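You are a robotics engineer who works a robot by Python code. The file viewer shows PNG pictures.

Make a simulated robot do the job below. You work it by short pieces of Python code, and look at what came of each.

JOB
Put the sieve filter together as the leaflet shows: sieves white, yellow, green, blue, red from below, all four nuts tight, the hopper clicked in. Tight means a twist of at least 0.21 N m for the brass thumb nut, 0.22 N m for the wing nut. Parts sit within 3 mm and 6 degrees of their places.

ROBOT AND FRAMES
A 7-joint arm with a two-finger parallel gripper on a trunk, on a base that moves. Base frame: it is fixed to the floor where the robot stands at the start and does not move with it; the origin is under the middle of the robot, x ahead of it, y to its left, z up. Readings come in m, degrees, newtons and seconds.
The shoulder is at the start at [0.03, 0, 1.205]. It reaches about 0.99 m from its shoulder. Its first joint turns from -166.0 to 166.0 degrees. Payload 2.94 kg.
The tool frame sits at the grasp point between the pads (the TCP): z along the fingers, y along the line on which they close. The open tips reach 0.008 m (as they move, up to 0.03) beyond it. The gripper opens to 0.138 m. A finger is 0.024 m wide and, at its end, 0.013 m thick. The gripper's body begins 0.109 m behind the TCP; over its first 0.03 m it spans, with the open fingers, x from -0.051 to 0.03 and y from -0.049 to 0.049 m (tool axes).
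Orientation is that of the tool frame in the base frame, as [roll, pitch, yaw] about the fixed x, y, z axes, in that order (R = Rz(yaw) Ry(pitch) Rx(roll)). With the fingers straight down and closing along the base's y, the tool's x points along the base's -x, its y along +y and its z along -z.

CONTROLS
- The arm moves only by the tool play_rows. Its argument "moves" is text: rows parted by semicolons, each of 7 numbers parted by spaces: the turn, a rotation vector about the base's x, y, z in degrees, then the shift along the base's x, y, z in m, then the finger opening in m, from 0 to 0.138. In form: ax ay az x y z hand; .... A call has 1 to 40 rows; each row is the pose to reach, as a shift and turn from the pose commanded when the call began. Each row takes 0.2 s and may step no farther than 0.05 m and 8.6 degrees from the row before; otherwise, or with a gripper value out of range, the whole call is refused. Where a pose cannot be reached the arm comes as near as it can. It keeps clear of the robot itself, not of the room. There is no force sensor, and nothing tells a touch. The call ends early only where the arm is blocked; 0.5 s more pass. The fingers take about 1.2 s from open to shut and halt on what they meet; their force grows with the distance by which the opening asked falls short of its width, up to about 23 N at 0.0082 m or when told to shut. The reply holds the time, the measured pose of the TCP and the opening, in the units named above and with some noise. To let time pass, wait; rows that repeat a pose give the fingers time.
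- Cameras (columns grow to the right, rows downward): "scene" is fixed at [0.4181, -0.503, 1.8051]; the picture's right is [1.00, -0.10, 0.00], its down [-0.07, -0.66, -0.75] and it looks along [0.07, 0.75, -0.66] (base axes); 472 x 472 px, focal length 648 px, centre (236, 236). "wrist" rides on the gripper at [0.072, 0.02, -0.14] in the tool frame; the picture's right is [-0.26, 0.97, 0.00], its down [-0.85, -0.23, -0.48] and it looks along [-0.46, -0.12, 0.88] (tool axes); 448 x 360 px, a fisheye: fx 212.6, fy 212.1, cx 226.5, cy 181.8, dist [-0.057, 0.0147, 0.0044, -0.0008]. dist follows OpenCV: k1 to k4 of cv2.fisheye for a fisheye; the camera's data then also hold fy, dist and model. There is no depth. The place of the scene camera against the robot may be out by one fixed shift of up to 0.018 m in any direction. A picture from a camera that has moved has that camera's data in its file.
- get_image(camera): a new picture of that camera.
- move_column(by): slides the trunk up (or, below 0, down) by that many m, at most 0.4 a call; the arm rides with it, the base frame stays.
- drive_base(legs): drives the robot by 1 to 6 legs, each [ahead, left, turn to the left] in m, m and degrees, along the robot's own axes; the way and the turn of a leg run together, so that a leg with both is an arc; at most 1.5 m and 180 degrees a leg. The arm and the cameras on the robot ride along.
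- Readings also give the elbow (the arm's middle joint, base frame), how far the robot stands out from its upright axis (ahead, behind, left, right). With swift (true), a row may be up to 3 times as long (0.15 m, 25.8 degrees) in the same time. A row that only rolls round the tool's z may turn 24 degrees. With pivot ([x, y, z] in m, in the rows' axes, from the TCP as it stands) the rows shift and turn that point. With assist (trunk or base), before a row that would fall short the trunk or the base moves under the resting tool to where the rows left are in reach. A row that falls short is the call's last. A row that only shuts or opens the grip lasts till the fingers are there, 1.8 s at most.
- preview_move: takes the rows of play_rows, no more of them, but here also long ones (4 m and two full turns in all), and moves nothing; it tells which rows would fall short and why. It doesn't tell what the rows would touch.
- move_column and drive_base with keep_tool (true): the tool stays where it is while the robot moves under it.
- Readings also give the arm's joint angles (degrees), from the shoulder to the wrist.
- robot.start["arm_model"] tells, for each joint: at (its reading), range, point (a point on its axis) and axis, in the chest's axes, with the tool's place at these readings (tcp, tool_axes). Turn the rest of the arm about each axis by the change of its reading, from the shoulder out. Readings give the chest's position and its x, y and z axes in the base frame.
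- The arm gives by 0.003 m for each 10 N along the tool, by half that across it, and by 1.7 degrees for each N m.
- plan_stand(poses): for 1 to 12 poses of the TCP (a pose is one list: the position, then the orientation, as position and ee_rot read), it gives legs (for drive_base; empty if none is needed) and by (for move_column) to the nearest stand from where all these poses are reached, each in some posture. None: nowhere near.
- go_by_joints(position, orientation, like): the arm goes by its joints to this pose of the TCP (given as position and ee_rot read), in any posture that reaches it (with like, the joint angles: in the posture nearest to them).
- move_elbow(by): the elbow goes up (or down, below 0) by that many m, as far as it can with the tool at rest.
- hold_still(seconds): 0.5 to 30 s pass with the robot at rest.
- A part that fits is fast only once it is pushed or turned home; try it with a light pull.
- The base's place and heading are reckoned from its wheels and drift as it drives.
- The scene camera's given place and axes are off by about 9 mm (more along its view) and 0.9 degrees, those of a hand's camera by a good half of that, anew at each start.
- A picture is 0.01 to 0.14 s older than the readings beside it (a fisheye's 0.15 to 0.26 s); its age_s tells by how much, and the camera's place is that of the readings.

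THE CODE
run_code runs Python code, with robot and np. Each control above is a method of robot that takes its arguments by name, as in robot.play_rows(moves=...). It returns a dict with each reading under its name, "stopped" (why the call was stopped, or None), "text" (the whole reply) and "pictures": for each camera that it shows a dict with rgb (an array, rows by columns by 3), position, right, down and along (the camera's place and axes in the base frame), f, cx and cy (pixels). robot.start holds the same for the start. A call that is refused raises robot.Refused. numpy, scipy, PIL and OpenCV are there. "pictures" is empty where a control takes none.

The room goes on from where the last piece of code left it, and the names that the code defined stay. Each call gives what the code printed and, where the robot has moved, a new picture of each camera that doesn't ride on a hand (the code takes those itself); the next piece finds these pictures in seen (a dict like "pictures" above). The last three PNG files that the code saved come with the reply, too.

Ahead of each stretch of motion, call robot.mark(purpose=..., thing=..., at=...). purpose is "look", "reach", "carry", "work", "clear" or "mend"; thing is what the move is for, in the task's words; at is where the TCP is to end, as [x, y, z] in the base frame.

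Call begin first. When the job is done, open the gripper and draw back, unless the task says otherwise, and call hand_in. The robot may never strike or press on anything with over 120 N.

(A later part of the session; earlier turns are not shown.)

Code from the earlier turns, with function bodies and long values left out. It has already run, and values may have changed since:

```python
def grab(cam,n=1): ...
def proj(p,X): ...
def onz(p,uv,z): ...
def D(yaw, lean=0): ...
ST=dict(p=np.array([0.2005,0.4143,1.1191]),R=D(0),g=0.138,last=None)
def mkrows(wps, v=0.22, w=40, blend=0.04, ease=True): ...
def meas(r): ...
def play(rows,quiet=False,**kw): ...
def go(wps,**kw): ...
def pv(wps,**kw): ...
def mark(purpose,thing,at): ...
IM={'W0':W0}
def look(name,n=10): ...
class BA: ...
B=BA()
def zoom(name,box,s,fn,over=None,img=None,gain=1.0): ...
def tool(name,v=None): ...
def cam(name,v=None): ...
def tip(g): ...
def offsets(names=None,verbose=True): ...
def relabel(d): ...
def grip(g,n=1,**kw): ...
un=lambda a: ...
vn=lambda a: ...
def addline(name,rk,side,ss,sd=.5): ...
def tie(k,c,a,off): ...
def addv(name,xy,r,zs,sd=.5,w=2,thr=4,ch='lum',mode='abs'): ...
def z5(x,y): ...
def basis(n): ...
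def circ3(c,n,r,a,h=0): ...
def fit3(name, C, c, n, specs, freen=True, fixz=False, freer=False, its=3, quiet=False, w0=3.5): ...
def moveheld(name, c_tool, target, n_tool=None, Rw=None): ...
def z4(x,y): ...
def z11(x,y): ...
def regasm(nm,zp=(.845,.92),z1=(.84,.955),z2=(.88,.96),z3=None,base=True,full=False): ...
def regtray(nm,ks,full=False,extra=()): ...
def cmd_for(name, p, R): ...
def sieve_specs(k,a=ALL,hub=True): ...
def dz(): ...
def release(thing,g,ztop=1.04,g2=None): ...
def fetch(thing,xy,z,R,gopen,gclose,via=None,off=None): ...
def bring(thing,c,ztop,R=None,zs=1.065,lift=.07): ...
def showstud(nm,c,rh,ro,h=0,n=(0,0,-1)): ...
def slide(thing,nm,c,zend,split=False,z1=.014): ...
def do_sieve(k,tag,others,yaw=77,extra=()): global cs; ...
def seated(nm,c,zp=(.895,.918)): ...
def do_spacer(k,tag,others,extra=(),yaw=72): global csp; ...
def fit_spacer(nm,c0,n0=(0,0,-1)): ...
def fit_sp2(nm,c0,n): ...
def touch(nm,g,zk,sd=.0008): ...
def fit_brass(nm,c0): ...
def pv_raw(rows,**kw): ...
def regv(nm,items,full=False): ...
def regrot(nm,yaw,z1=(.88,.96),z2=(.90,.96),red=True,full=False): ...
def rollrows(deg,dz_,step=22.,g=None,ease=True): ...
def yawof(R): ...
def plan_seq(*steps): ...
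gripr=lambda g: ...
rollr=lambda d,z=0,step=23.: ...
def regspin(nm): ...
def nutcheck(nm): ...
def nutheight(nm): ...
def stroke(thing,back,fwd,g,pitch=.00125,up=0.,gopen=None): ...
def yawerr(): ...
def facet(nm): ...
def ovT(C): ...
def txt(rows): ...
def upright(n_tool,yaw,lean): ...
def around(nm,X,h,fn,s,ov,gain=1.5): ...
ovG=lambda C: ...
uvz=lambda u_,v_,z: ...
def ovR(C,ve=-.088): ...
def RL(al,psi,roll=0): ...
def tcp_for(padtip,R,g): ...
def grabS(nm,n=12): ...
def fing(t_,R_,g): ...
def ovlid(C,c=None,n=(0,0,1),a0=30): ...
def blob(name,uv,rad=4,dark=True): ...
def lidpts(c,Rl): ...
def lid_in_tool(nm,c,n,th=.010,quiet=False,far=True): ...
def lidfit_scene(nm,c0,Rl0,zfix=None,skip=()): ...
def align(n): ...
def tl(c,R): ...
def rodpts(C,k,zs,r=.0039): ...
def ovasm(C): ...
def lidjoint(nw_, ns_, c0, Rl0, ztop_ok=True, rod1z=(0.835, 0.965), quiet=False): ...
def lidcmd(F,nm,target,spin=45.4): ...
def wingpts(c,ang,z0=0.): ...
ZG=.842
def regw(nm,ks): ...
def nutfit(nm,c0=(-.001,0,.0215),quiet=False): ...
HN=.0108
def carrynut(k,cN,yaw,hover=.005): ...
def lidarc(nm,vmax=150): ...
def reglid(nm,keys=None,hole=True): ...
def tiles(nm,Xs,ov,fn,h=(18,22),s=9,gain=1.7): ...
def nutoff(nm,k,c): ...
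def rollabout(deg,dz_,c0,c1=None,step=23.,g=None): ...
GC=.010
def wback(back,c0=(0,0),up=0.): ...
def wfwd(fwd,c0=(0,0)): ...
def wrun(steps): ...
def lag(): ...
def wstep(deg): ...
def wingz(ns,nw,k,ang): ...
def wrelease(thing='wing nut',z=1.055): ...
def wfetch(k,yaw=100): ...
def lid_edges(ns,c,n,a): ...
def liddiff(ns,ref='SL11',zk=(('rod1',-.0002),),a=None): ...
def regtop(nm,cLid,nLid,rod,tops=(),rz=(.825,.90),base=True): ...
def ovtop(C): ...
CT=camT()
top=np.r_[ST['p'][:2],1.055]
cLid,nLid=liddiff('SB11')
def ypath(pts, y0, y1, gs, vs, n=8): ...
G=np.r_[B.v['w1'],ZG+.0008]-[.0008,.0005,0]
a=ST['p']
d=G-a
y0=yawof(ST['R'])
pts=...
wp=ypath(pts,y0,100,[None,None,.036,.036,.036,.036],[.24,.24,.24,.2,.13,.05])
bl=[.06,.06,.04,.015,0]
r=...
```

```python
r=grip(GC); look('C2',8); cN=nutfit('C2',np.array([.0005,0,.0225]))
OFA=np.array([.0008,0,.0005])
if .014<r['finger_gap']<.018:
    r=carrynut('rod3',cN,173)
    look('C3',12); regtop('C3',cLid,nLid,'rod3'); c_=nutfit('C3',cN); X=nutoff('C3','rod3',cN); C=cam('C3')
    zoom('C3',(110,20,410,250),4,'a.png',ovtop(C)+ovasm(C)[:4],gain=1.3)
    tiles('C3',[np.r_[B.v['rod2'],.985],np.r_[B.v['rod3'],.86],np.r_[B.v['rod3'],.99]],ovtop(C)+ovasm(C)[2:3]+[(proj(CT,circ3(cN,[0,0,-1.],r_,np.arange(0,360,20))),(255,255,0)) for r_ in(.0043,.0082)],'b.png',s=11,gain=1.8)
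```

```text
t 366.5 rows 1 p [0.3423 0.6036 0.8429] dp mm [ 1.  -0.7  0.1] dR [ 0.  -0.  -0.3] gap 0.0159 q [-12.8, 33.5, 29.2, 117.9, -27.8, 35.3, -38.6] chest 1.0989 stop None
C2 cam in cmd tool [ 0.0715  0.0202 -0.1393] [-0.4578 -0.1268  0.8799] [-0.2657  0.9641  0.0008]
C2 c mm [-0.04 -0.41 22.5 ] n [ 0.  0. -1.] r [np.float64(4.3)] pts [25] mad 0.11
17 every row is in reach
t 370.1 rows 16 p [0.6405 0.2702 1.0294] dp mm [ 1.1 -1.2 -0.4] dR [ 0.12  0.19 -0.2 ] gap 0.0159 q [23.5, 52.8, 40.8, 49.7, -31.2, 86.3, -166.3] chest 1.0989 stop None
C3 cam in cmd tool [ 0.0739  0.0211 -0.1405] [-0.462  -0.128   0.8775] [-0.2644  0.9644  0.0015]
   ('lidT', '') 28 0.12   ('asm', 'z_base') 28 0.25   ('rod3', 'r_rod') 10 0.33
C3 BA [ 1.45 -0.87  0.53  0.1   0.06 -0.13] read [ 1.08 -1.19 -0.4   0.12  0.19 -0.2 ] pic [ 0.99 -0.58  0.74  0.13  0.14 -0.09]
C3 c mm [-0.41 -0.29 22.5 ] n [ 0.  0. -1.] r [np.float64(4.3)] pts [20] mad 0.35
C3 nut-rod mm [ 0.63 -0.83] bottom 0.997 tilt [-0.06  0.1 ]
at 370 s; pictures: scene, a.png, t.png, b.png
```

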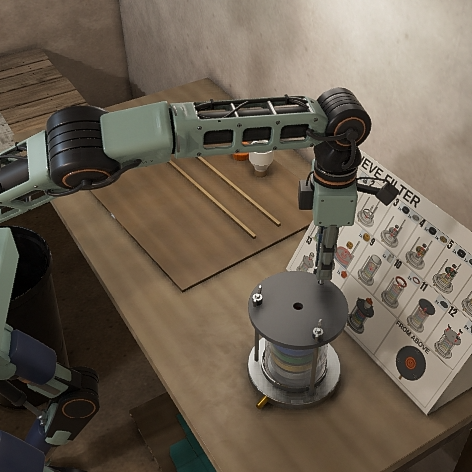

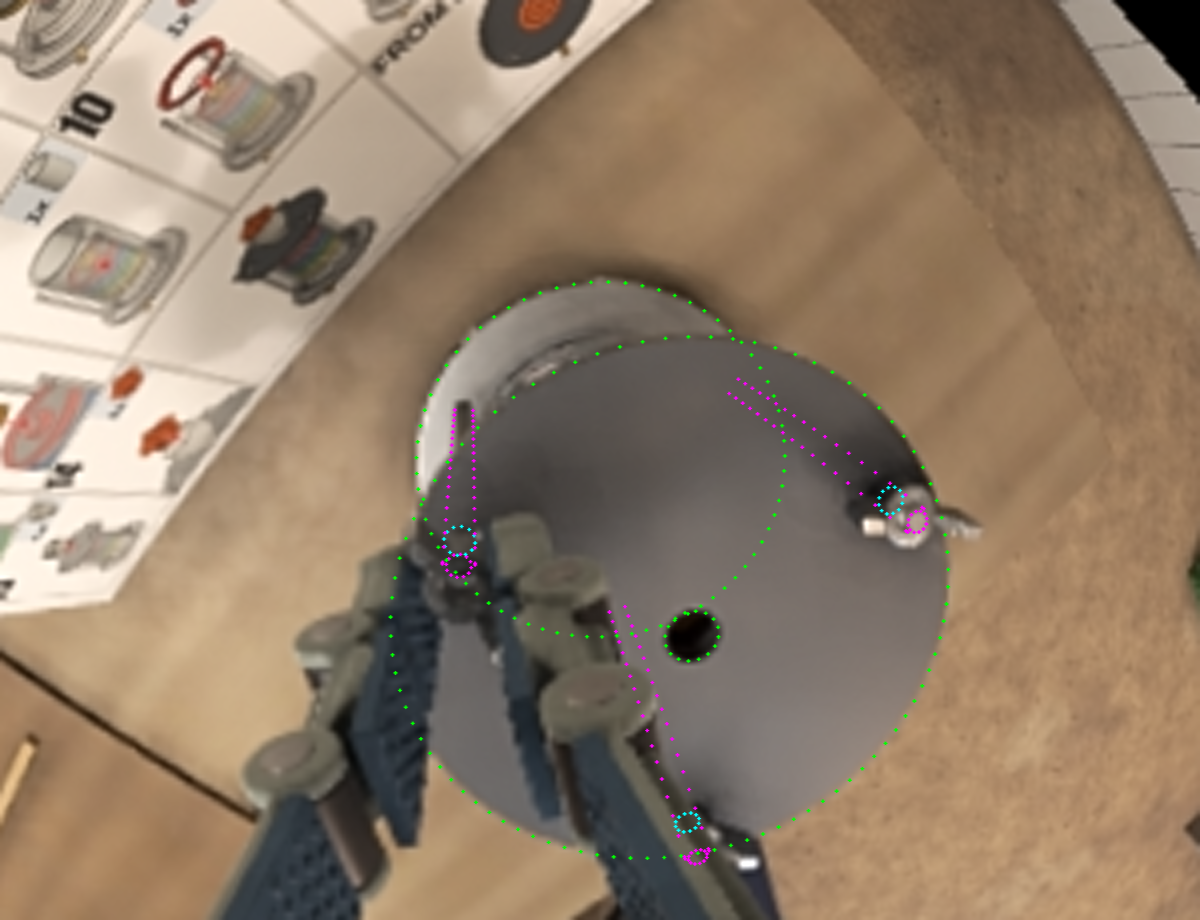

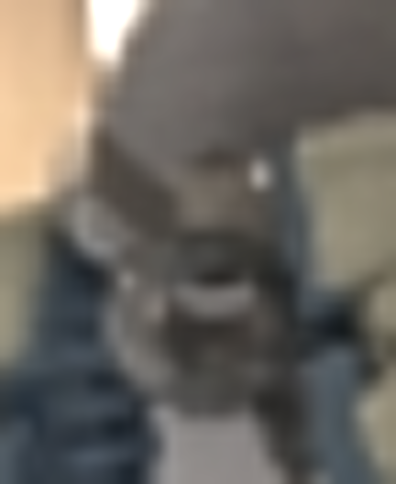

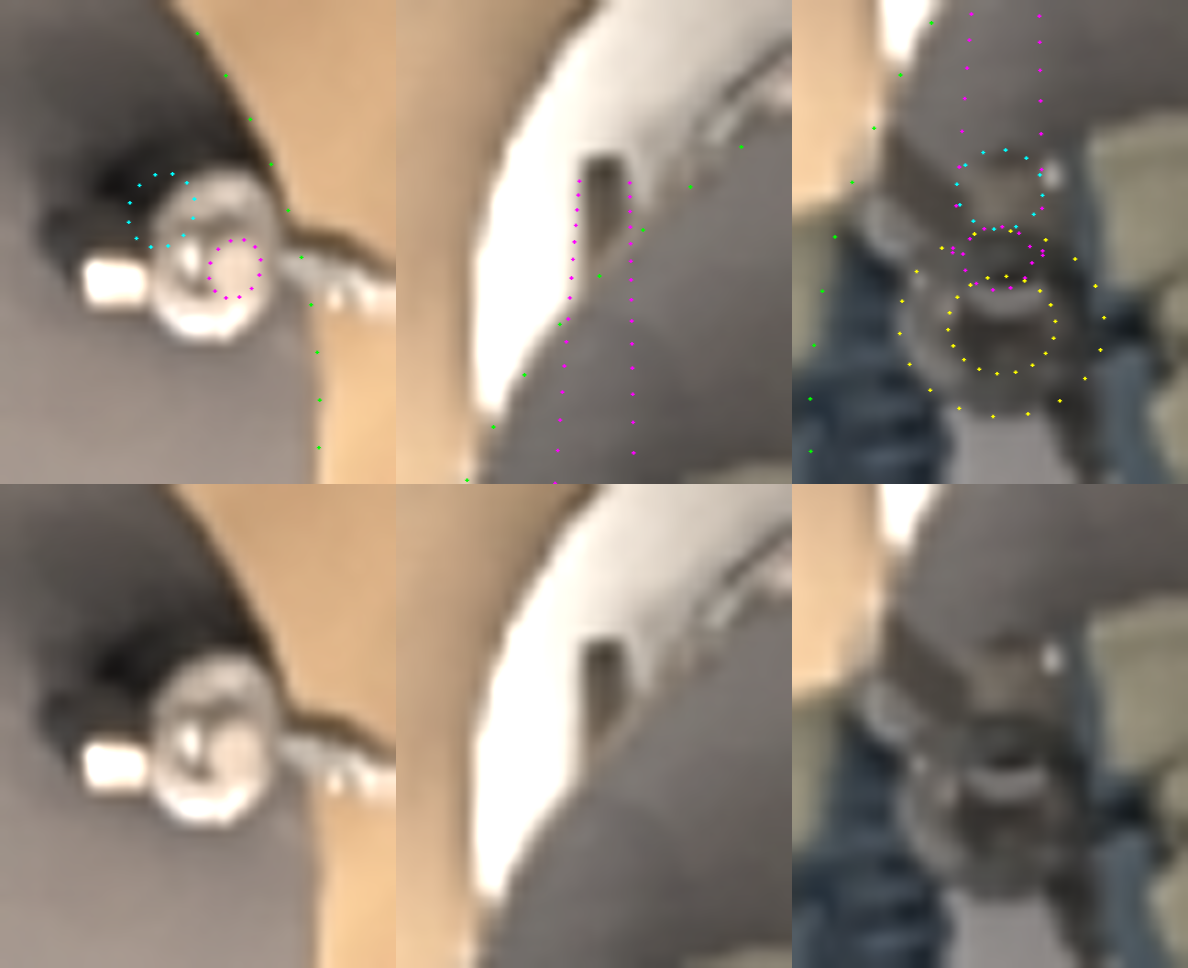

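```python
cN=np.array([-.0001,-.0002,.0225])
G,Rg=moveheld('C3',cN,np.r_[B.v['rod3'],.9937+HN]); Rg=ST['R']; print((G-ST['p'])*1e3)
mark('carry','wing nut',G+[0,0,-.0135]); r=go([(G,Rg,None,.014),(G+[0,0,-.0065],Rg,None,.014)],blend=0)
look('C4',10); regtop('C4',cLid,nLid,'rod3'); c_=nutfit('C4',cN); X=nutoff('C4','rod3',cN)
tiles('C4',[np.r_[B.v['rod3'],.995]],ovtop(cam('C4'))+[(proj(CT,circ3(cN,[0,0,-1.],r_,np.arange(0,360,20))),(255,255,0)) for r_ in(.0043,.0082)],'a.png',s=9,gain=2)
if np.linalg.norm(c_-cN)<.0008 and X[2]-HN<.9895 and abs(r['chest axes'][0][2])<.0003:
    G=ST['p']+np.r_[(B.v['rod3']-X[:2])*.6,-(X[2]-HN-.9805)]; r=go([(G,None,None,.016)])
    look('C5',10); regtop('C5',cLid,nLid,'rod3'); X=nutoff('C5','rod3',cN); print(r['chest axes'][0],r["joints allow a turn about the tool's z of"])
    tiles('C5',[np.r_[B.v['rod3'],.995]],ovtop(cam('C5')),'b.png',s=9,gain=2); print(pv_raw(rollabout(358,.0008,cN)))
```

```text
[-0.5412  1.0301 -3.3289]
t 371.2 rows 5 p [0.6398 0.2715 1.0207] dp mm [ 0.9 -0.9  0.7] dR [ 0.12  0.19 -0.2 ] gap 0.0159 q [23.9, 52.7, 40.7, 51.5, -31.2, 84.7, -165.7] chest 1.0989 stop None
C4 cam in cmd tool [ 0.0734  0.0209 -0.1404] [-0.4635 -0.1291  0.8767] [-0.2659  0.964   0.0014]
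   ('lidT', '') 27 0.19   ('asm', 'z_base') 27 0.31   ('rod3', 'r_rod') 10 0.08
C4 BA [ 1.15 -0.28  0.24  0.13  0.07 -0.2 ] read [ 0.92 -0.92  0.73  0.12  0.19 -0.2 ] pic [ 0.34 -0.12  0.8   0.17  0.24 -0.17]
C4 c mm [-0.22 -0.05 22.5 ] n [ 0.  0. -1.] r [np.float64(4.3)] pts [26] mad 0.16
C4 nut-rod mm [-0.3  0.6] bottom 0.9869 tilt [-0.07  0.13]
t 373.8 rows 4 p [0.6403 0.2699 1.0141] dp mm [ 1.2 -2.2  0.5] dR [ 0.12  0.19 -0.2 ] gap 0.0159 q [24.0, 52.9, 40.6, 52.2, -31.3, 83.9, -165.5] chest 1.0989 stop None
C5 cam in cmd tool [ 0.0731  0.019  -0.141 ] [-0.4635 -0.1296  0.8766] [-0.268   0.9634  0.0006]
   ('lidT', '') 23 0.16   ('asm', 'z_base') 28 0.20   ('rod3', 'r_rod') 10 0.09
C5 BA [ 1.19 -0.23  0.68  0.09  0.12 -0.24] read [ 1.24 -2.16  0.54  0.12  0.19 -0.2 ] pic [ 0.26  1.9   1.43  0.13  0.26 -0.3 ]
C5 nut-rod mm [-0.1   0.27] bottom 0.9809 tilt [-0.12  0.09]
[1.0, 0.0026, 0.0003] [360.0, -10.0]
every row is in reach
at 375 s; pictures: scene, a.png, t.png, b.png
```

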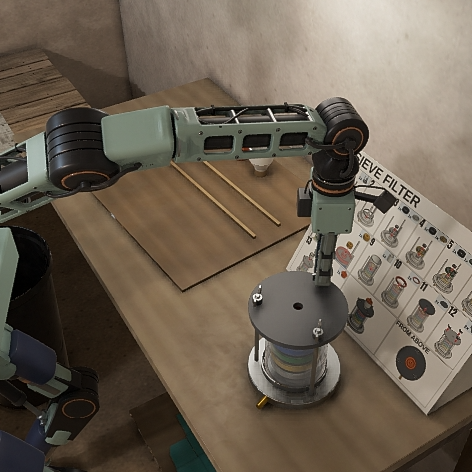

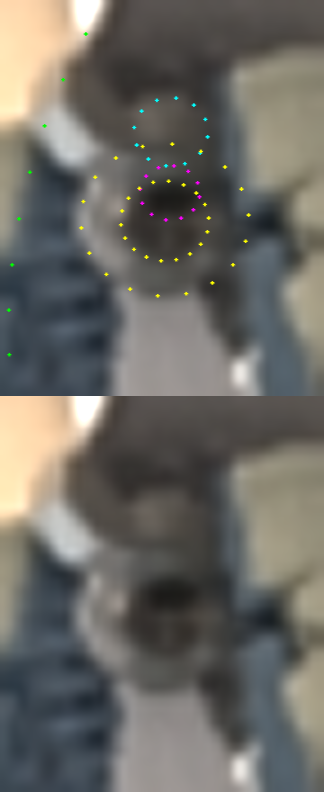

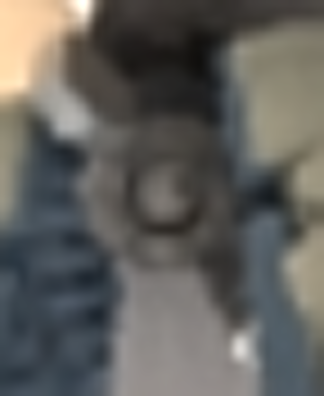

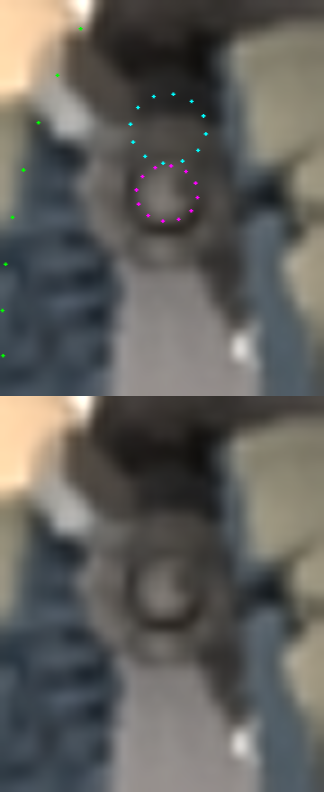

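```python
r=wrun([lambda:rollabout(358,.0016,cN)]); e=float(np.degrees((meas(r)[1]*ST['R'].inv()).as_rotvec())[2]); p1=grab('wrist',3); IM['C6']=p1; zoom('C6',(190,130,260,210),8,'c.png',gain=1.6)
if e<.15 and abs(r['finger_gap']-.016)<.0006:
    r=wrun(wback(358,cN[:2],up=.0010)+wfwd(358)); e=float(np.degrees((meas(r)[1]*ST['R'].inv()).as_rotvec())[2])
    if e<.15 and abs(r['finger_gap']-.016)<.0006:
        r=wrun(wback(358,up=.0012)+wfwd(358))
look('C8',6); zoom('C8',(170,110,280,230),7,'a.png',gain=1.5); grabS('SC8',8); zoom('SC8',(235,255,355,360),8,'b.png',gain=1.3)
```

```text
t 379.2 rows 17 p [0.6397 0.2714 1.0133] dp mm [ 0.6 -0.7  1.3] dR [ 0.09 -0.11 -0.5 ] gap 0.0159 q [-4.4, 49.6, -25.2, 53.2, 19.2, 80.6, 169.9] chest 1.0998 stop None
   yaw 175.0 yawerr [-0.5 -0.4] gap 0.0159 chest tilt 0.0005
t 388.6 rows 36 p [0.6389 0.271  1.0115] dp mm [-0.1 -1.3 -0.2] dR [ 0.52  0.16 -0.1 ] gap 0.0159 q [-3.5, 49.8, -23.8, 52.6, 18.6, 80.9, 169.7] chest 1.0985 stop None
   yaw 175.0 yawerr [-0.1 -0. ] gap 0.0159 chest tilt -0.0001
t 397.5 rows 36 p [0.6395 0.2721 1.0117] dp mm [ 0.5 -0.2  0. ] dR [ 0.12  0.19 -0.3 ] gap 0.0159 q [-3.5, 49.6, -23.2, 53.0, 17.8, 80.5, 170.3] chest 1.1004 stop None
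   yaw 175.0 yawerr [-0.3  -0.27] gap 0.0159 chest tilt 0.0
C8 cam in cmd tool [ 0.073   0.0204 -0.1382] [-0.4615 -0.1294  0.8776] [-0.2663  0.9639  0.0019]
at 399 s; pictures: scene, c.png, a.png, b.png
```

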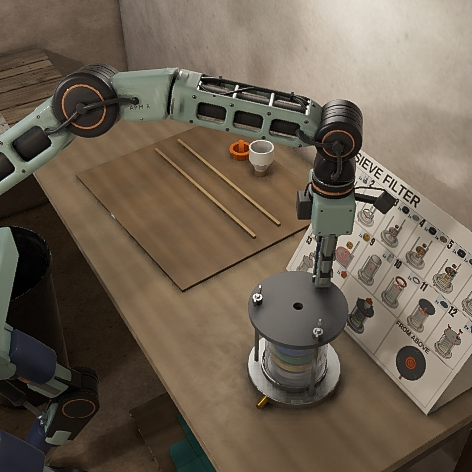

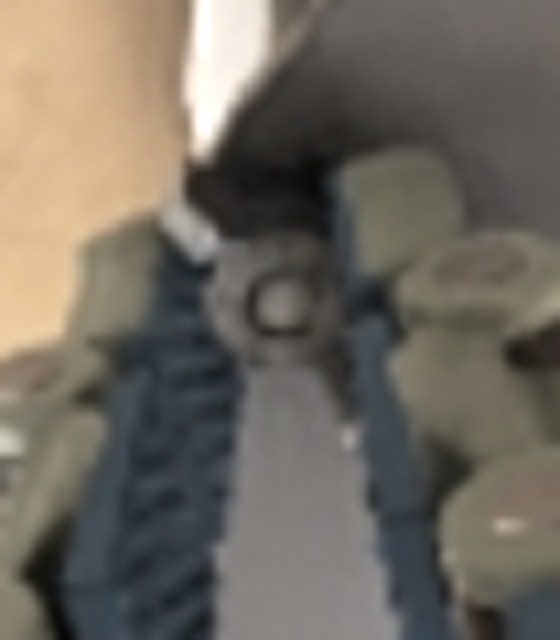

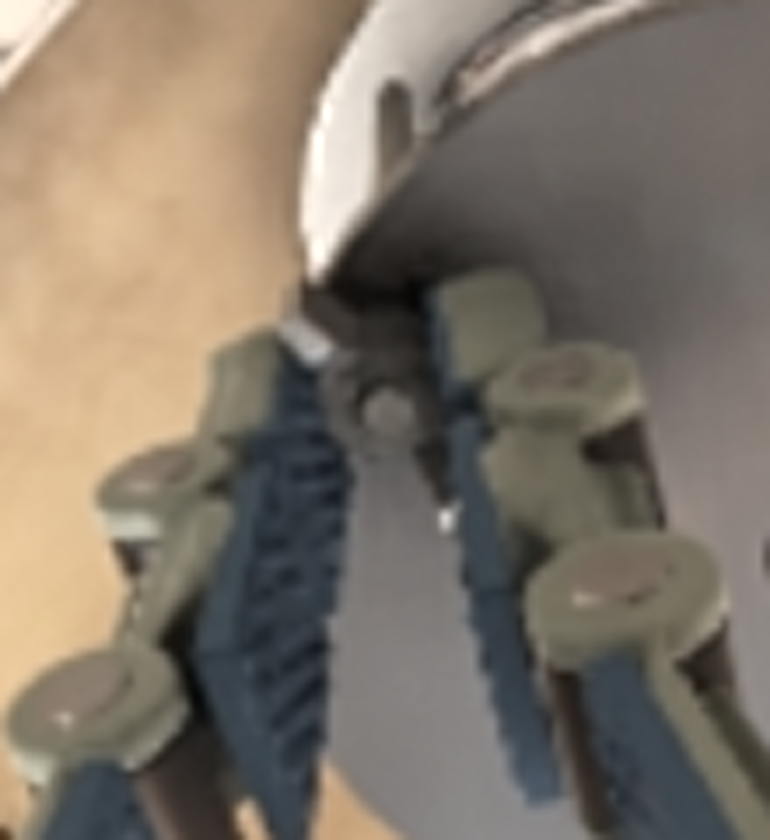

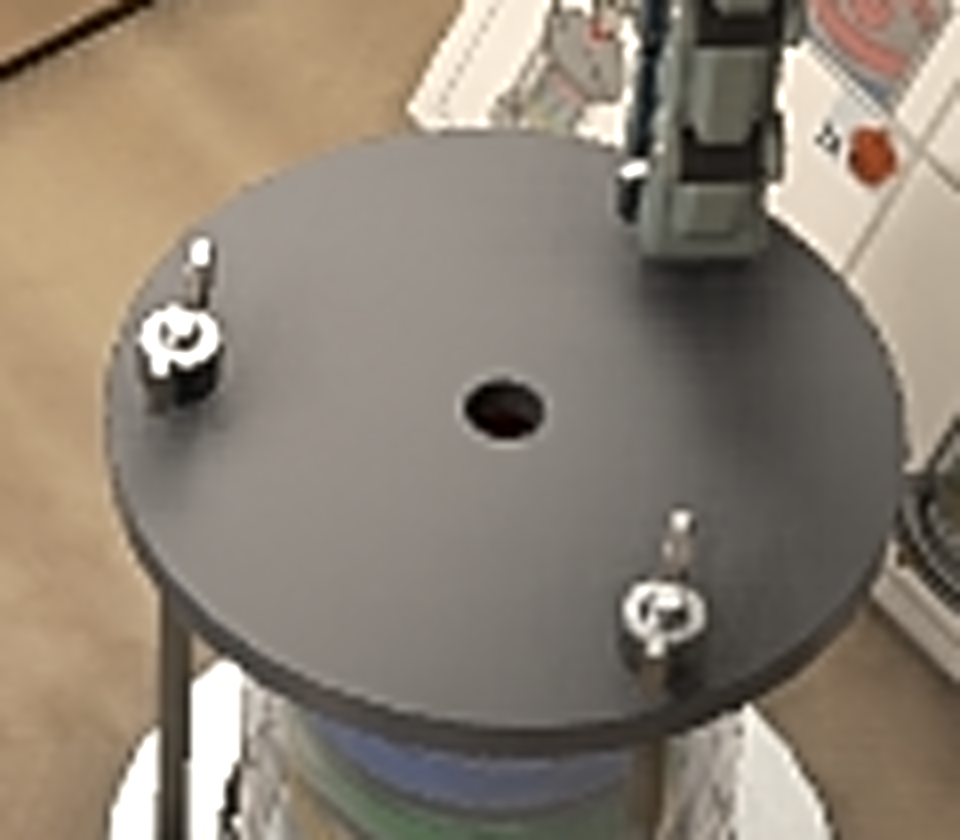

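```python
def lagr(r): return float(np.degrees((meas(r)[1]*ST['R'].inv()).as_rotvec())[2])
r=wrun(wback(358,up=.0012)+wfwd(243)); done=243
for d_ in (46,23,23,23):
    e,r=wstep(d_); done+=d_
    if r['finger_gap']>.0172 or e>.52: break
    if done>=312 and e<-.1 and r['finger_gap']<.0162:
        e,r=wstep(358-done); done=358; break
print(done)
look('C9',6); zoom('C9',(170,110,280,230),7,'a.png',gain=1.5); grabS('SC9',8); zoom('SC9',(235,255,355,360),8,'b.png',gain=1.3)
```

```text
t 407.4 rows 31 p [0.6412 0.2712 1.0116] dp mm [ 2.2 -1.1 -0.4] dR [-0.04  0.41  0.1 ] gap 0.0159 q [5.4, 48.3, -3.1, 52.4, 2.3, 79.7, 62.2] chest 1.1002 stop None
   yaw -70.0 yawerr [0.1  0.13] gap 0.0159 chest tilt -0.0004
(np.float64(-116.0), [-0.1, -0.03], 0.0159, 105.2, np.float64(-0.3))
(np.float64(-139.0), [0.0, 0.12], 0.0164, 126.3, np.float64(-0.2))
(np.float64(-162.0), [0.4, 0.41], 0.0168, 147.6, np.float64(-0.0))
(np.float64(175.0), [0.4, 0.43], 0.0171, 168.9, np.float64(0.1))
358
C9 cam in cmd tool [ 0.0727  0.0196 -0.1397] [-0.4594 -0.1237  0.8796] [-0.2557  0.9668  0.0023]
at 411 s; pictures: scene, a.png, b.png
```

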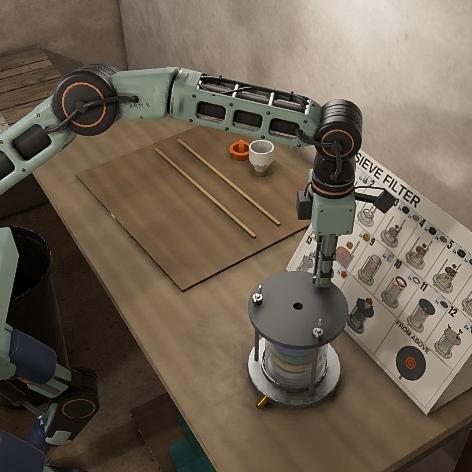

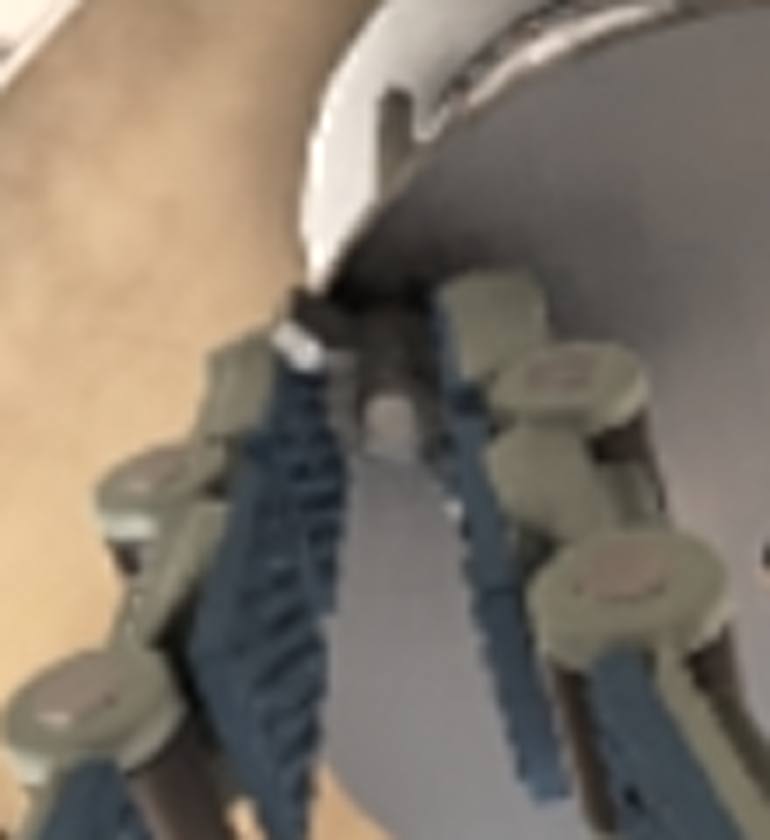

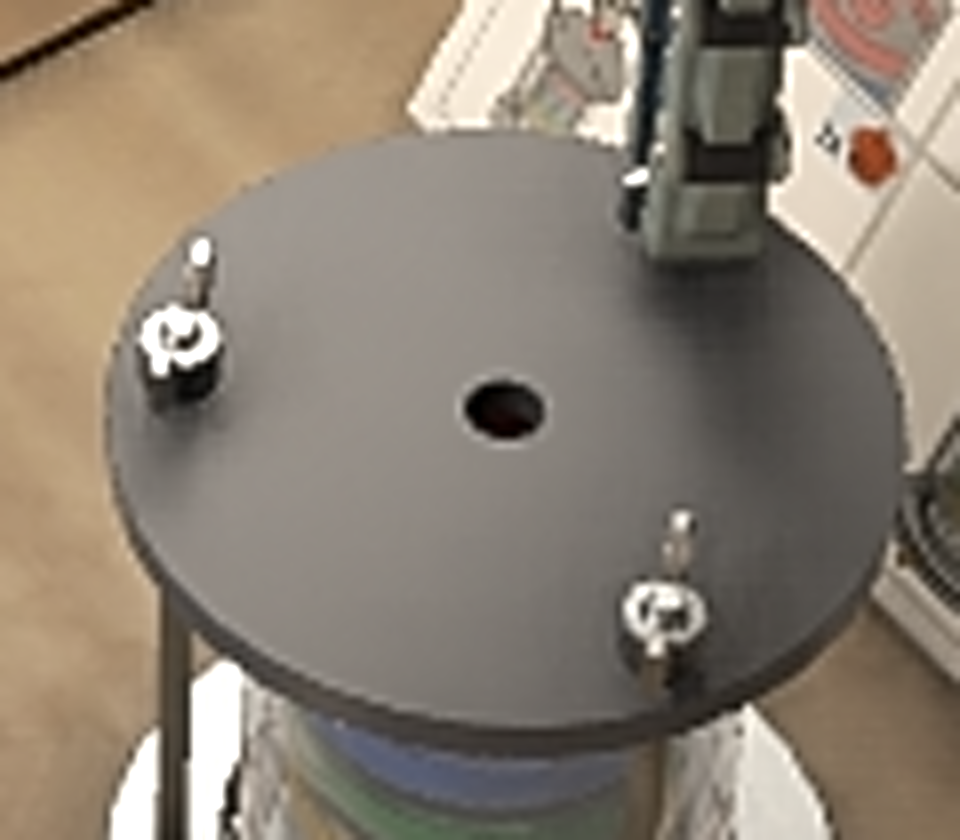

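```python
def hop_to(P,yaw,y0=None):
    a=ST['p']; y0=yawof(ST['R']) if y0 is None else y0; P=np.array(P); dy=(yaw-y0+180)%360-180
    top=np.r_[a[:2],1.036]; mark('clear','wing nut',top)
    r=play(plan_seq(gripr(.032),lambda:mkrows([(top,None,None,.1)],blend=0))); print('free',yawerr())
    wp=[(np.r_[a[:2]+(P-a)[:2]*.1,1.05],D(y0+dy*.15),None,.15),(np.r_[P[:2],1.05],D(y0+dy),None,.2),(P+[0,0,.012],D(y0+dy),None,.1),(P,D(y0+dy),None,.05)]
    if not pv(wp,blend=[.012,.012,0]): raise RuntimeError('reach')
    mark('reach','wing nut',P); return go(wp,blend=[.012,.012,0])
r=hop_to([.6092,.1563,1.0118],-133); print('free',yawerr())
pic=grab('wrist',4); IM['D1']=pic; zoom('D1',(170,110,280,230),7,'a.png',gain=1.5)
```

```text
t 412.5 rows 3 p [0.6408 0.2708 1.036 ] dp mm [ 1.8 -1.5  0. ] dR [ 0.2  -0.02 -0.1 ] gap 0.0325 q [-3.6, 49.3, -25.0, 49.7, 18.9, 84.1, 169.9] chest 1.1002 stop None
free [-0.1   0.01]
10 every row is in reach
t 415.1 rows 10 p [0.611  0.1545 1.0107] dp mm [ 1.8 -1.8 -1.1] dR [0.28 0.01 0.1 ] gap 0.0325 q [11.1, 47.7, -14.4, 54.6, 11.0, 79.0, 110.2] chest 1.0998 stop None
free [ 0.1  -0.03]
at 415 s; pictures: scene, a.png
```

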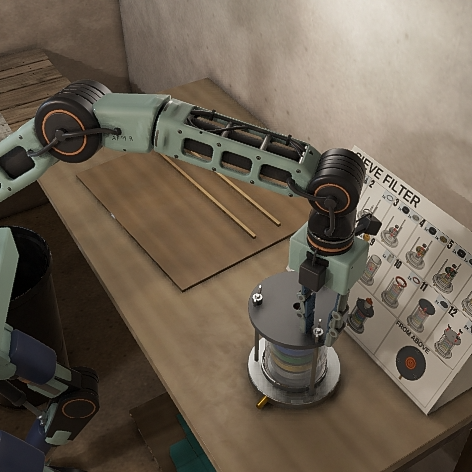

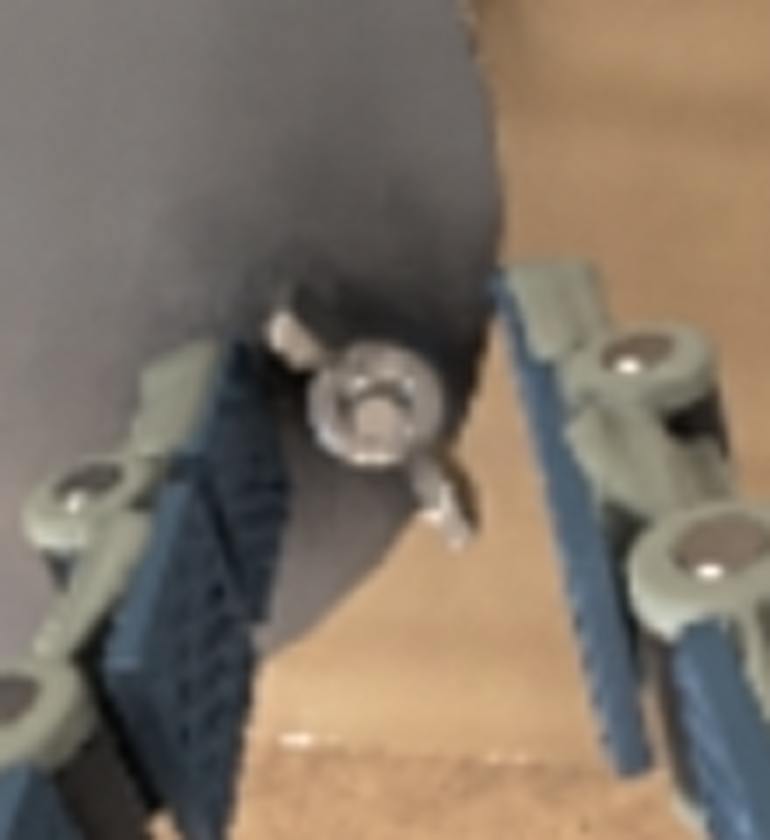

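```python
def nip(steps,gmax=.0174,emax=.72):
    mark('work','wing nut',ST['p']); r=grip(GC); print('gripped',yawerr(),r['finger_gap'])
    for d_ in steps:
        e,r=wstep(d_)
        if r['finger_gap']>=gmax or e>=emax: break
    return r
r=nip([23,20,15,12])
look('D2',6); zoom('D2',(170,110,280,230),7,'a.png',gain=1.5); grabS('SD2',8); zoom('SD2',(235,255,355,360),8,'b.png',gain=1.3)
```

```text
t 415.9 rows 1 p [0.6094 0.1557 1.0106] dp mm [ 0.2 -0.6 -1.2] dR [0.49 0.23 0.1 ] gap 0.0158 q [11.1, 47.6, -14.4, 54.7, 11.0, 79.1, 110.1] chest 1.0998 stop None
gripped [0.1  0.13] 0.0158
(np.float64(-156.0), [0.0, -0.06], 0.0158, 131.7, np.float64(-1.1))
(np.float64(-176.0), [0.4, 0.43], 0.0161, 149.9, np.float64(-0.8))
(np.float64(169.0), [0.5, 0.57], 0.0161, 163.8, np.float64(-0.7))
(np.float64(157.0), [0.7, 0.66], 0.0173, 171.7, np.float64(-0.7))
D2 cam in cmd tool [ 0.0721  0.0195 -0.1394] [-0.4618 -0.1213  0.8787] [-0.2518  0.9678  0.0013]
at 419 s; pictures: scene, a.png, b.png
```

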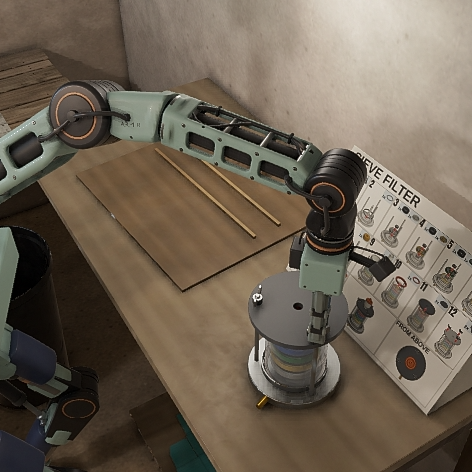

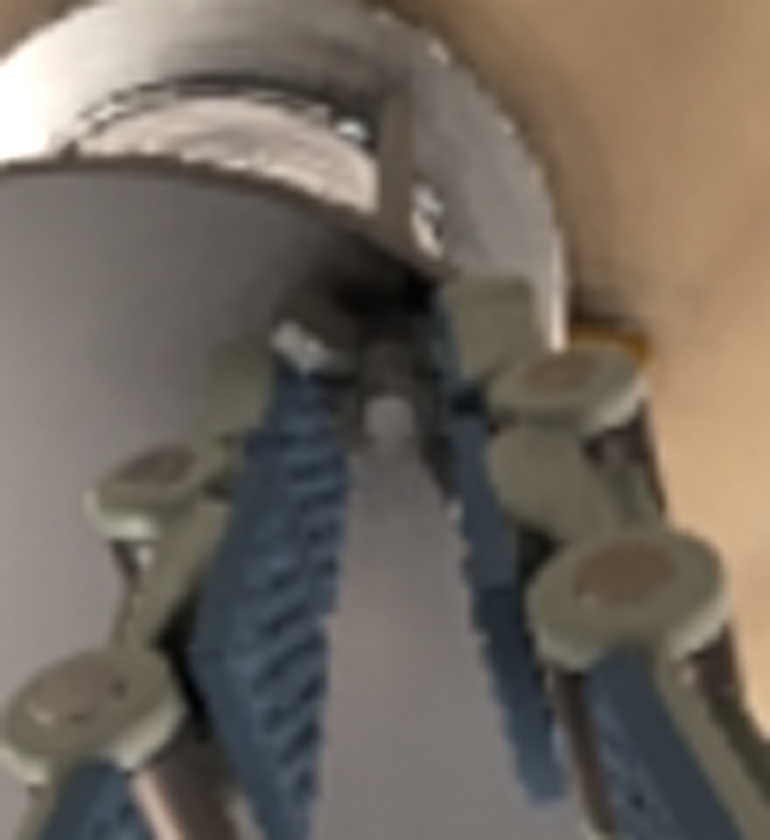

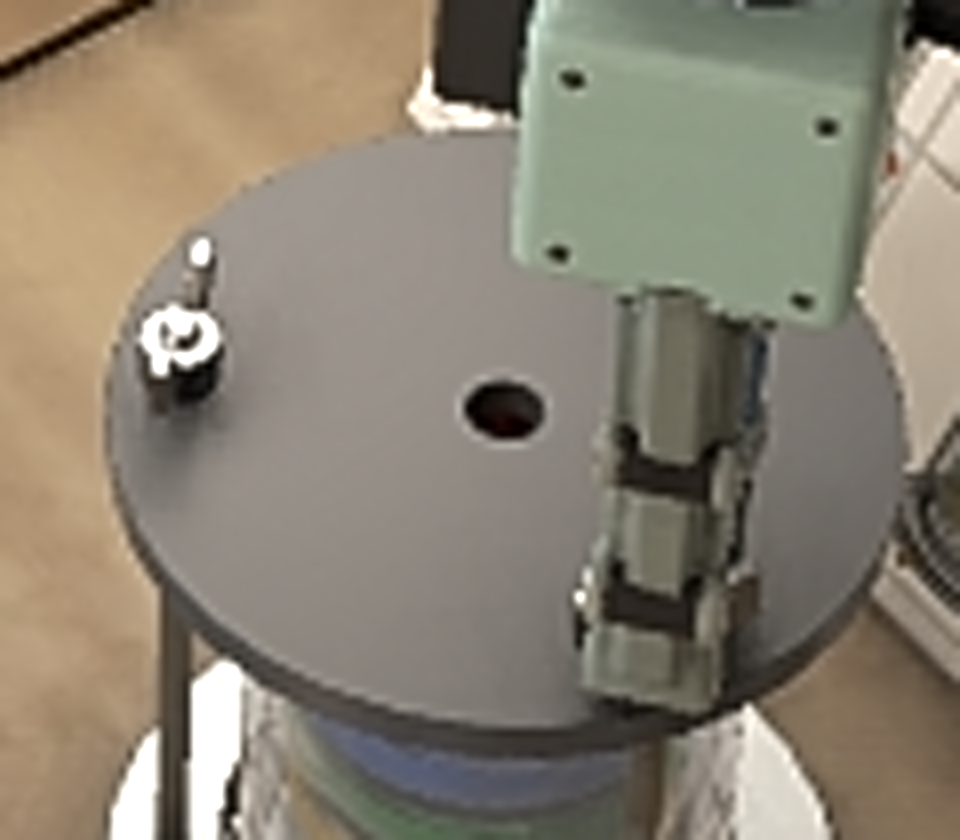

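```python
r=hop_to([.5236,.2410,1.0120],-133); print('free',yawerr())
pic=grab('wrist',4); IM['D3']=pic; zoom('D3',(170,110,280,230),7,'a.png',gain=1.5)
r=nip([12,23,20,15,12])
look('D4',6); zoom('D4',(170,110,280,230),7,'c.png',gain=1.5); grabS('SD4',8); zoom('SD4',(235,255,355,360),8,'b.png',gain=1.3)
```

```text
t 420.6 rows 3 p [0.6089 0.1557 1.0358] dp mm [-0.3 -0.6 -0.2] dR [ 0.09 -0.04 -0.3 ] gap 0.0318 q [1.2, 50.5, -38.4, 52.2, 28.9, 85.0, 172.7] chest 1.0993 stop None
free [-0.3  -0.15]
13 every row is in reach
t 423.5 rows 13 p [0.5241 0.242  1.0121] dp mm [0.5 1.  0.1] dR [-0.16  0.42 -0.1 ] gap 0.0318 q [-7.6, 30.5, -27.2, 86.6, 14.4, 66.7, 111.1] chest 1.0993 stop None
free [-0.1   0.06]
t 424.8 rows 1 p [0.5245 0.2405 1.0127] dp mm [ 0.9 -0.5  0.7] dR [-0.21 -0.08 -0.1 ] gap 0.0158 q [-7.7, 30.2, -27.2, 87.1, 14.5, 66.1, 111.1] chest 1.0993 stop None
gripped [-0.1  -0.26] 0.0158
(np.float64(-145.0), [0.9, 1.04], 0.0189, 120.9, np.float64(1.0))
D4 cam in cmd tool [ 0.0733  0.0197 -0.1407] [-0.463  -0.1206  0.8781] [-0.2453  0.9694  0.0037]
at 425 s; pictures: scene, a.png, c.png, b.png
```

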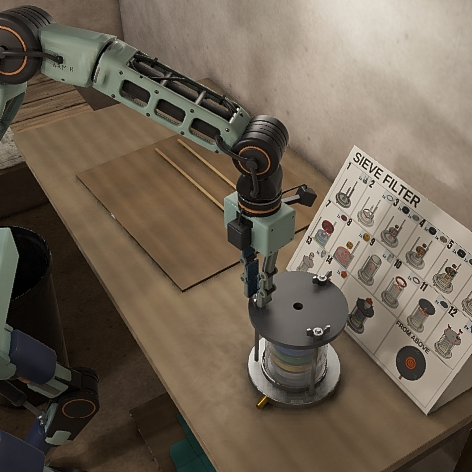

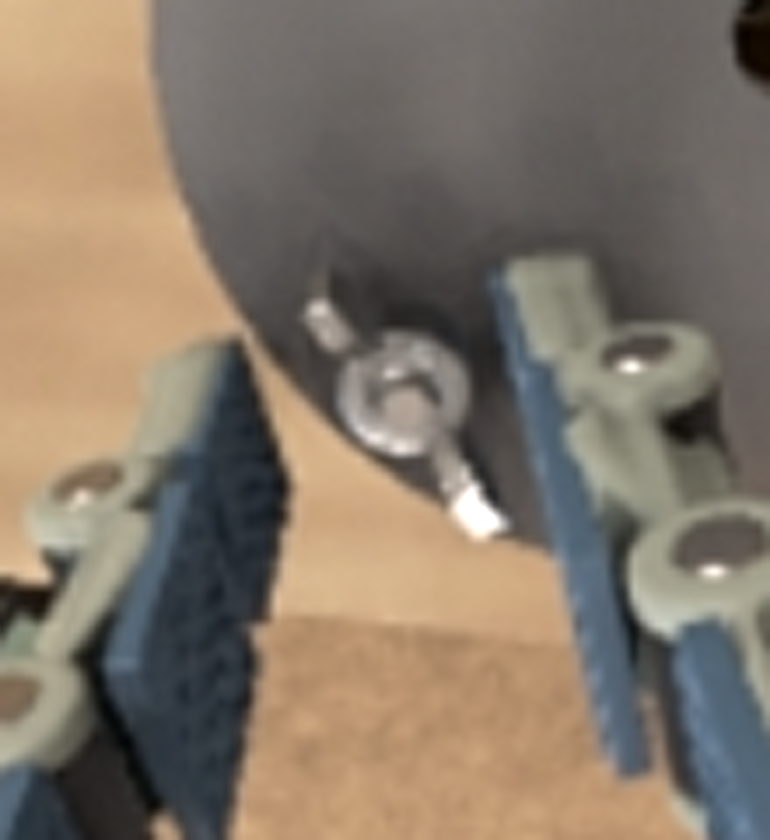

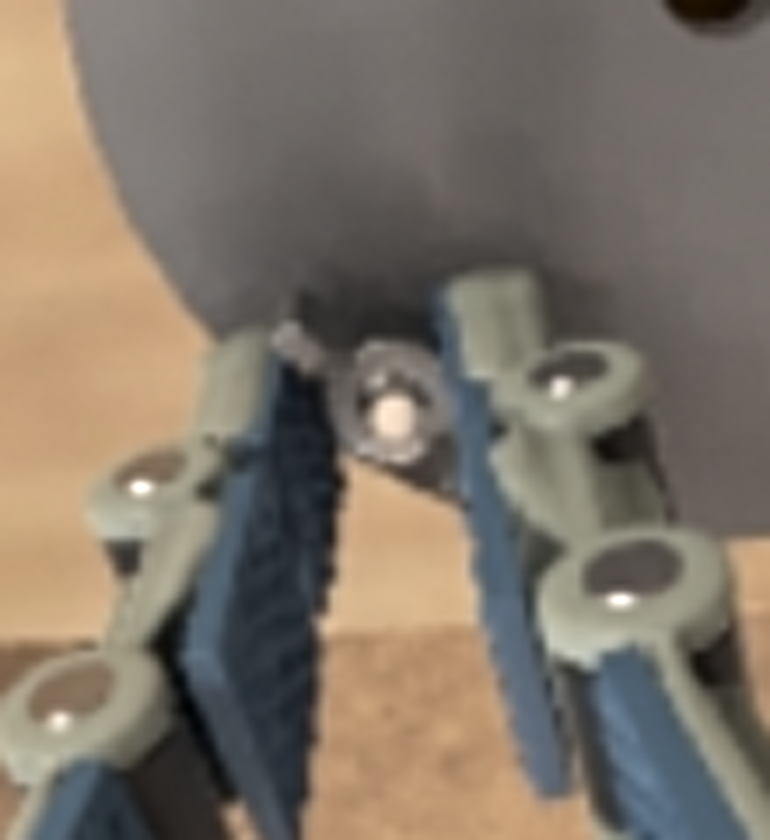

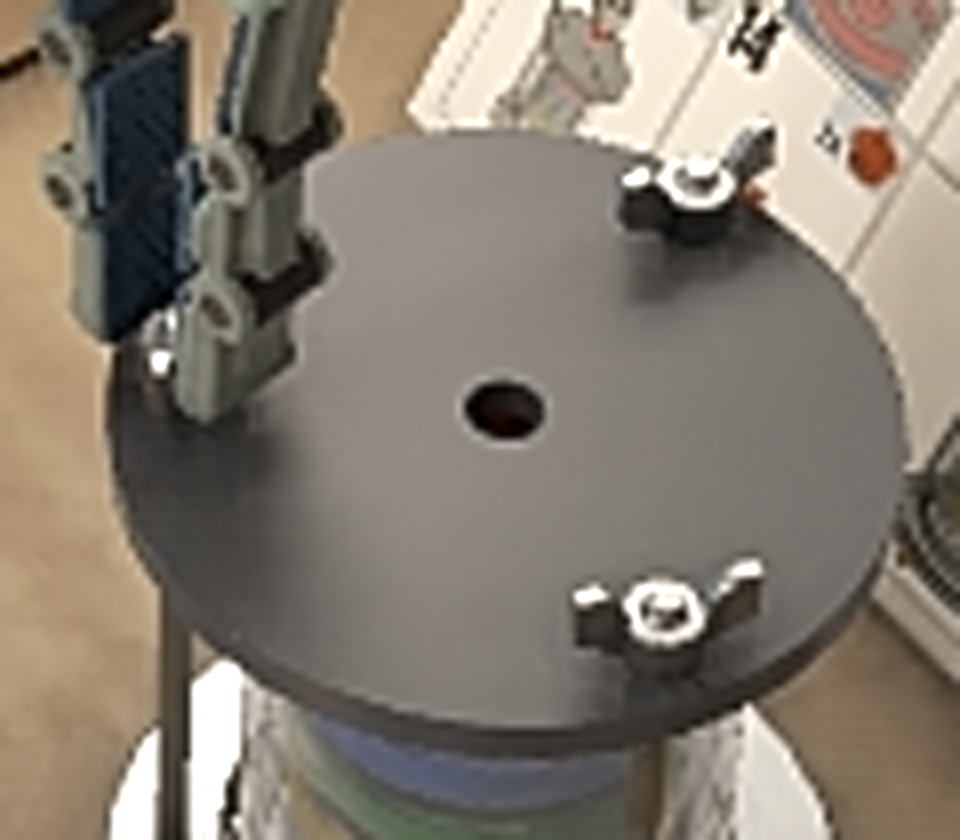

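```python
Cs=cam('SD4')
def wing_head(ns,uvs,z=.9948):
    Cs=cam(ns); P=np.array([onz(Cs,np.array(u)[None],z)[0] for u in uvs]); d=P[1]-P[0]; return np.degrees(np.arctan2(d[1],d[0])),np.linalg.norm(d),P.mean(0)
for k,uvs in(('rod3',[(636,180),(762,133)]),('rod2',[(590,597),(745,570)])):
    print(k,wing_head('SD4',[((u+.5)/8-.5+235,(v+.5)/8-.5+255) for u,v in uvs]),B.v[k])
r=hop_to([.6390,.2722,1.0120],3); print('free',yawerr())
pic=grab('wrist',4); IM['D5']=pic; zoom('D5',(170,110,280,230),7,'a.png',gain=1.5)
```

```text
rod3 (np.float64(19.88523724299756), np.float64(0.031253034024899005), array([0.6404, 0.2716, 0.9948])) [0.6402 0.2718]
rod2 (np.float64(5.831817710918839), np.float64(0.031607411695877274), array([0.6104, 0.1571, 0.9948])) [0.61   0.1564]
t 426.8 rows 3 p [0.5265 0.24   1.0352] dp mm [ 2.9 -1.  -0.8] dR [ 0.19  0.25 -0.1 ] gap 0.0315 q [-9.2, 29.7, -30.1, 84.6, 15.4, 70.1, 122.3] chest 1.0993 stop None
free [-0.1   0.07]
22 every row is in reach
t 431.6 rows 22 p [0.6399 0.2721 1.0117] dp mm [ 0.9 -0.1 -0.3] dR [-0.11  0.09 -0.1 ] gap 0.0315 q [7.0, 47.9, 0.5, 52.8, -0.5, 79.5, -9.2] chest 1.0994 stop None
free [-0.1 -0.1]
at 432 s; pictures: scene, a.png
```

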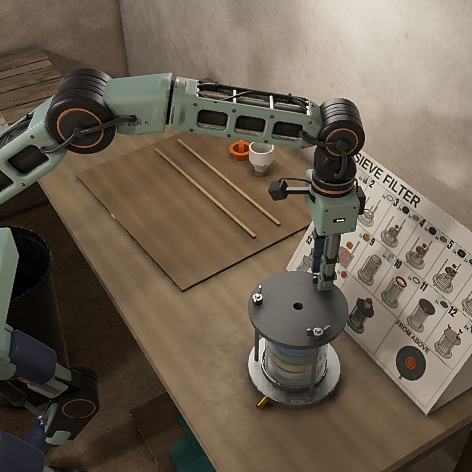

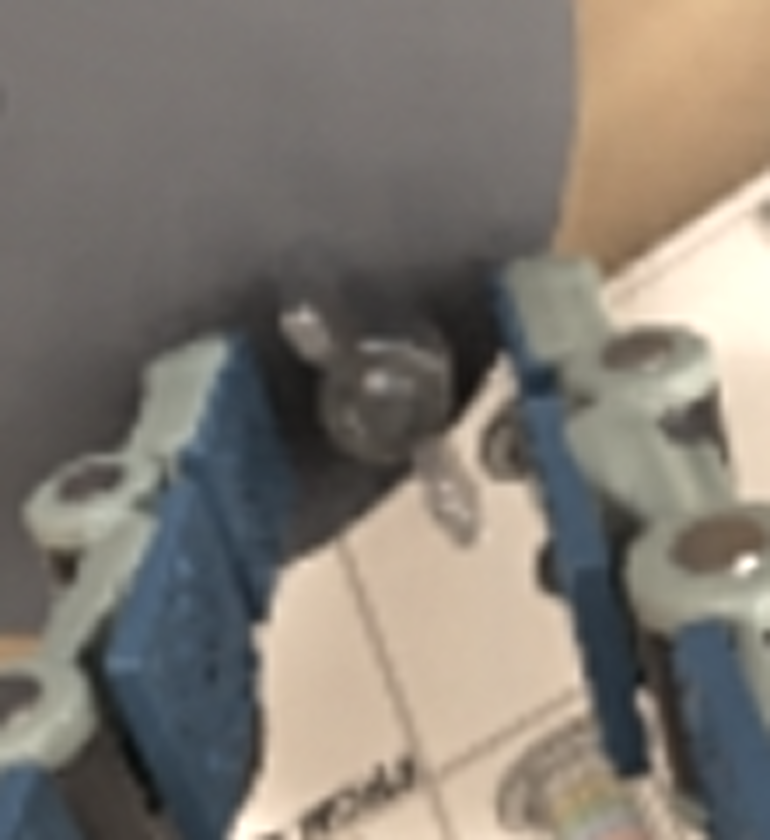

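```python
r=nip([14,12,12,12,12,12,12,12,12,12],gmax=.0184,emax=.9)
look('D6',6); zoom('D6',(170,110,280,230),7,'a.png',gain=1.5); grabS('SD6',8); zoom('SD6',(235,255,355,420),6,'b.png',gain=1.3)
```

```text
t 432.4 rows 1 p [0.6399 0.2718 1.0116] dp mm [ 0.9 -0.4 -0.4] dR [-0.2   0.09 -0.1 ] gap 0.0158 q [7.0, 47.8, 0.5, 52.8, -0.6, 79.4, -9.2] chest 1.0993 stop None
gripped [-0.1  -0.13] 0.0158
(np.float64(-11.0), [0.5, 0.65], 0.0166, 3.2, np.float64(-0.3))
(np.float64(-23.0), [0.7, 0.84], 0.0174, 14.2, np.float64(-0.2))
(np.float64(-35.0), [1.0, 1.07], 0.0174, 25.1, np.float64(-0.2))
D6 cam in cmd tool [ 0.0718  0.0186 -0.1401] [-0.4615 -0.1176  0.8793] [-0.245   0.9696  0.0011]
at 434 s; pictures: scene, a.png, b.png
```

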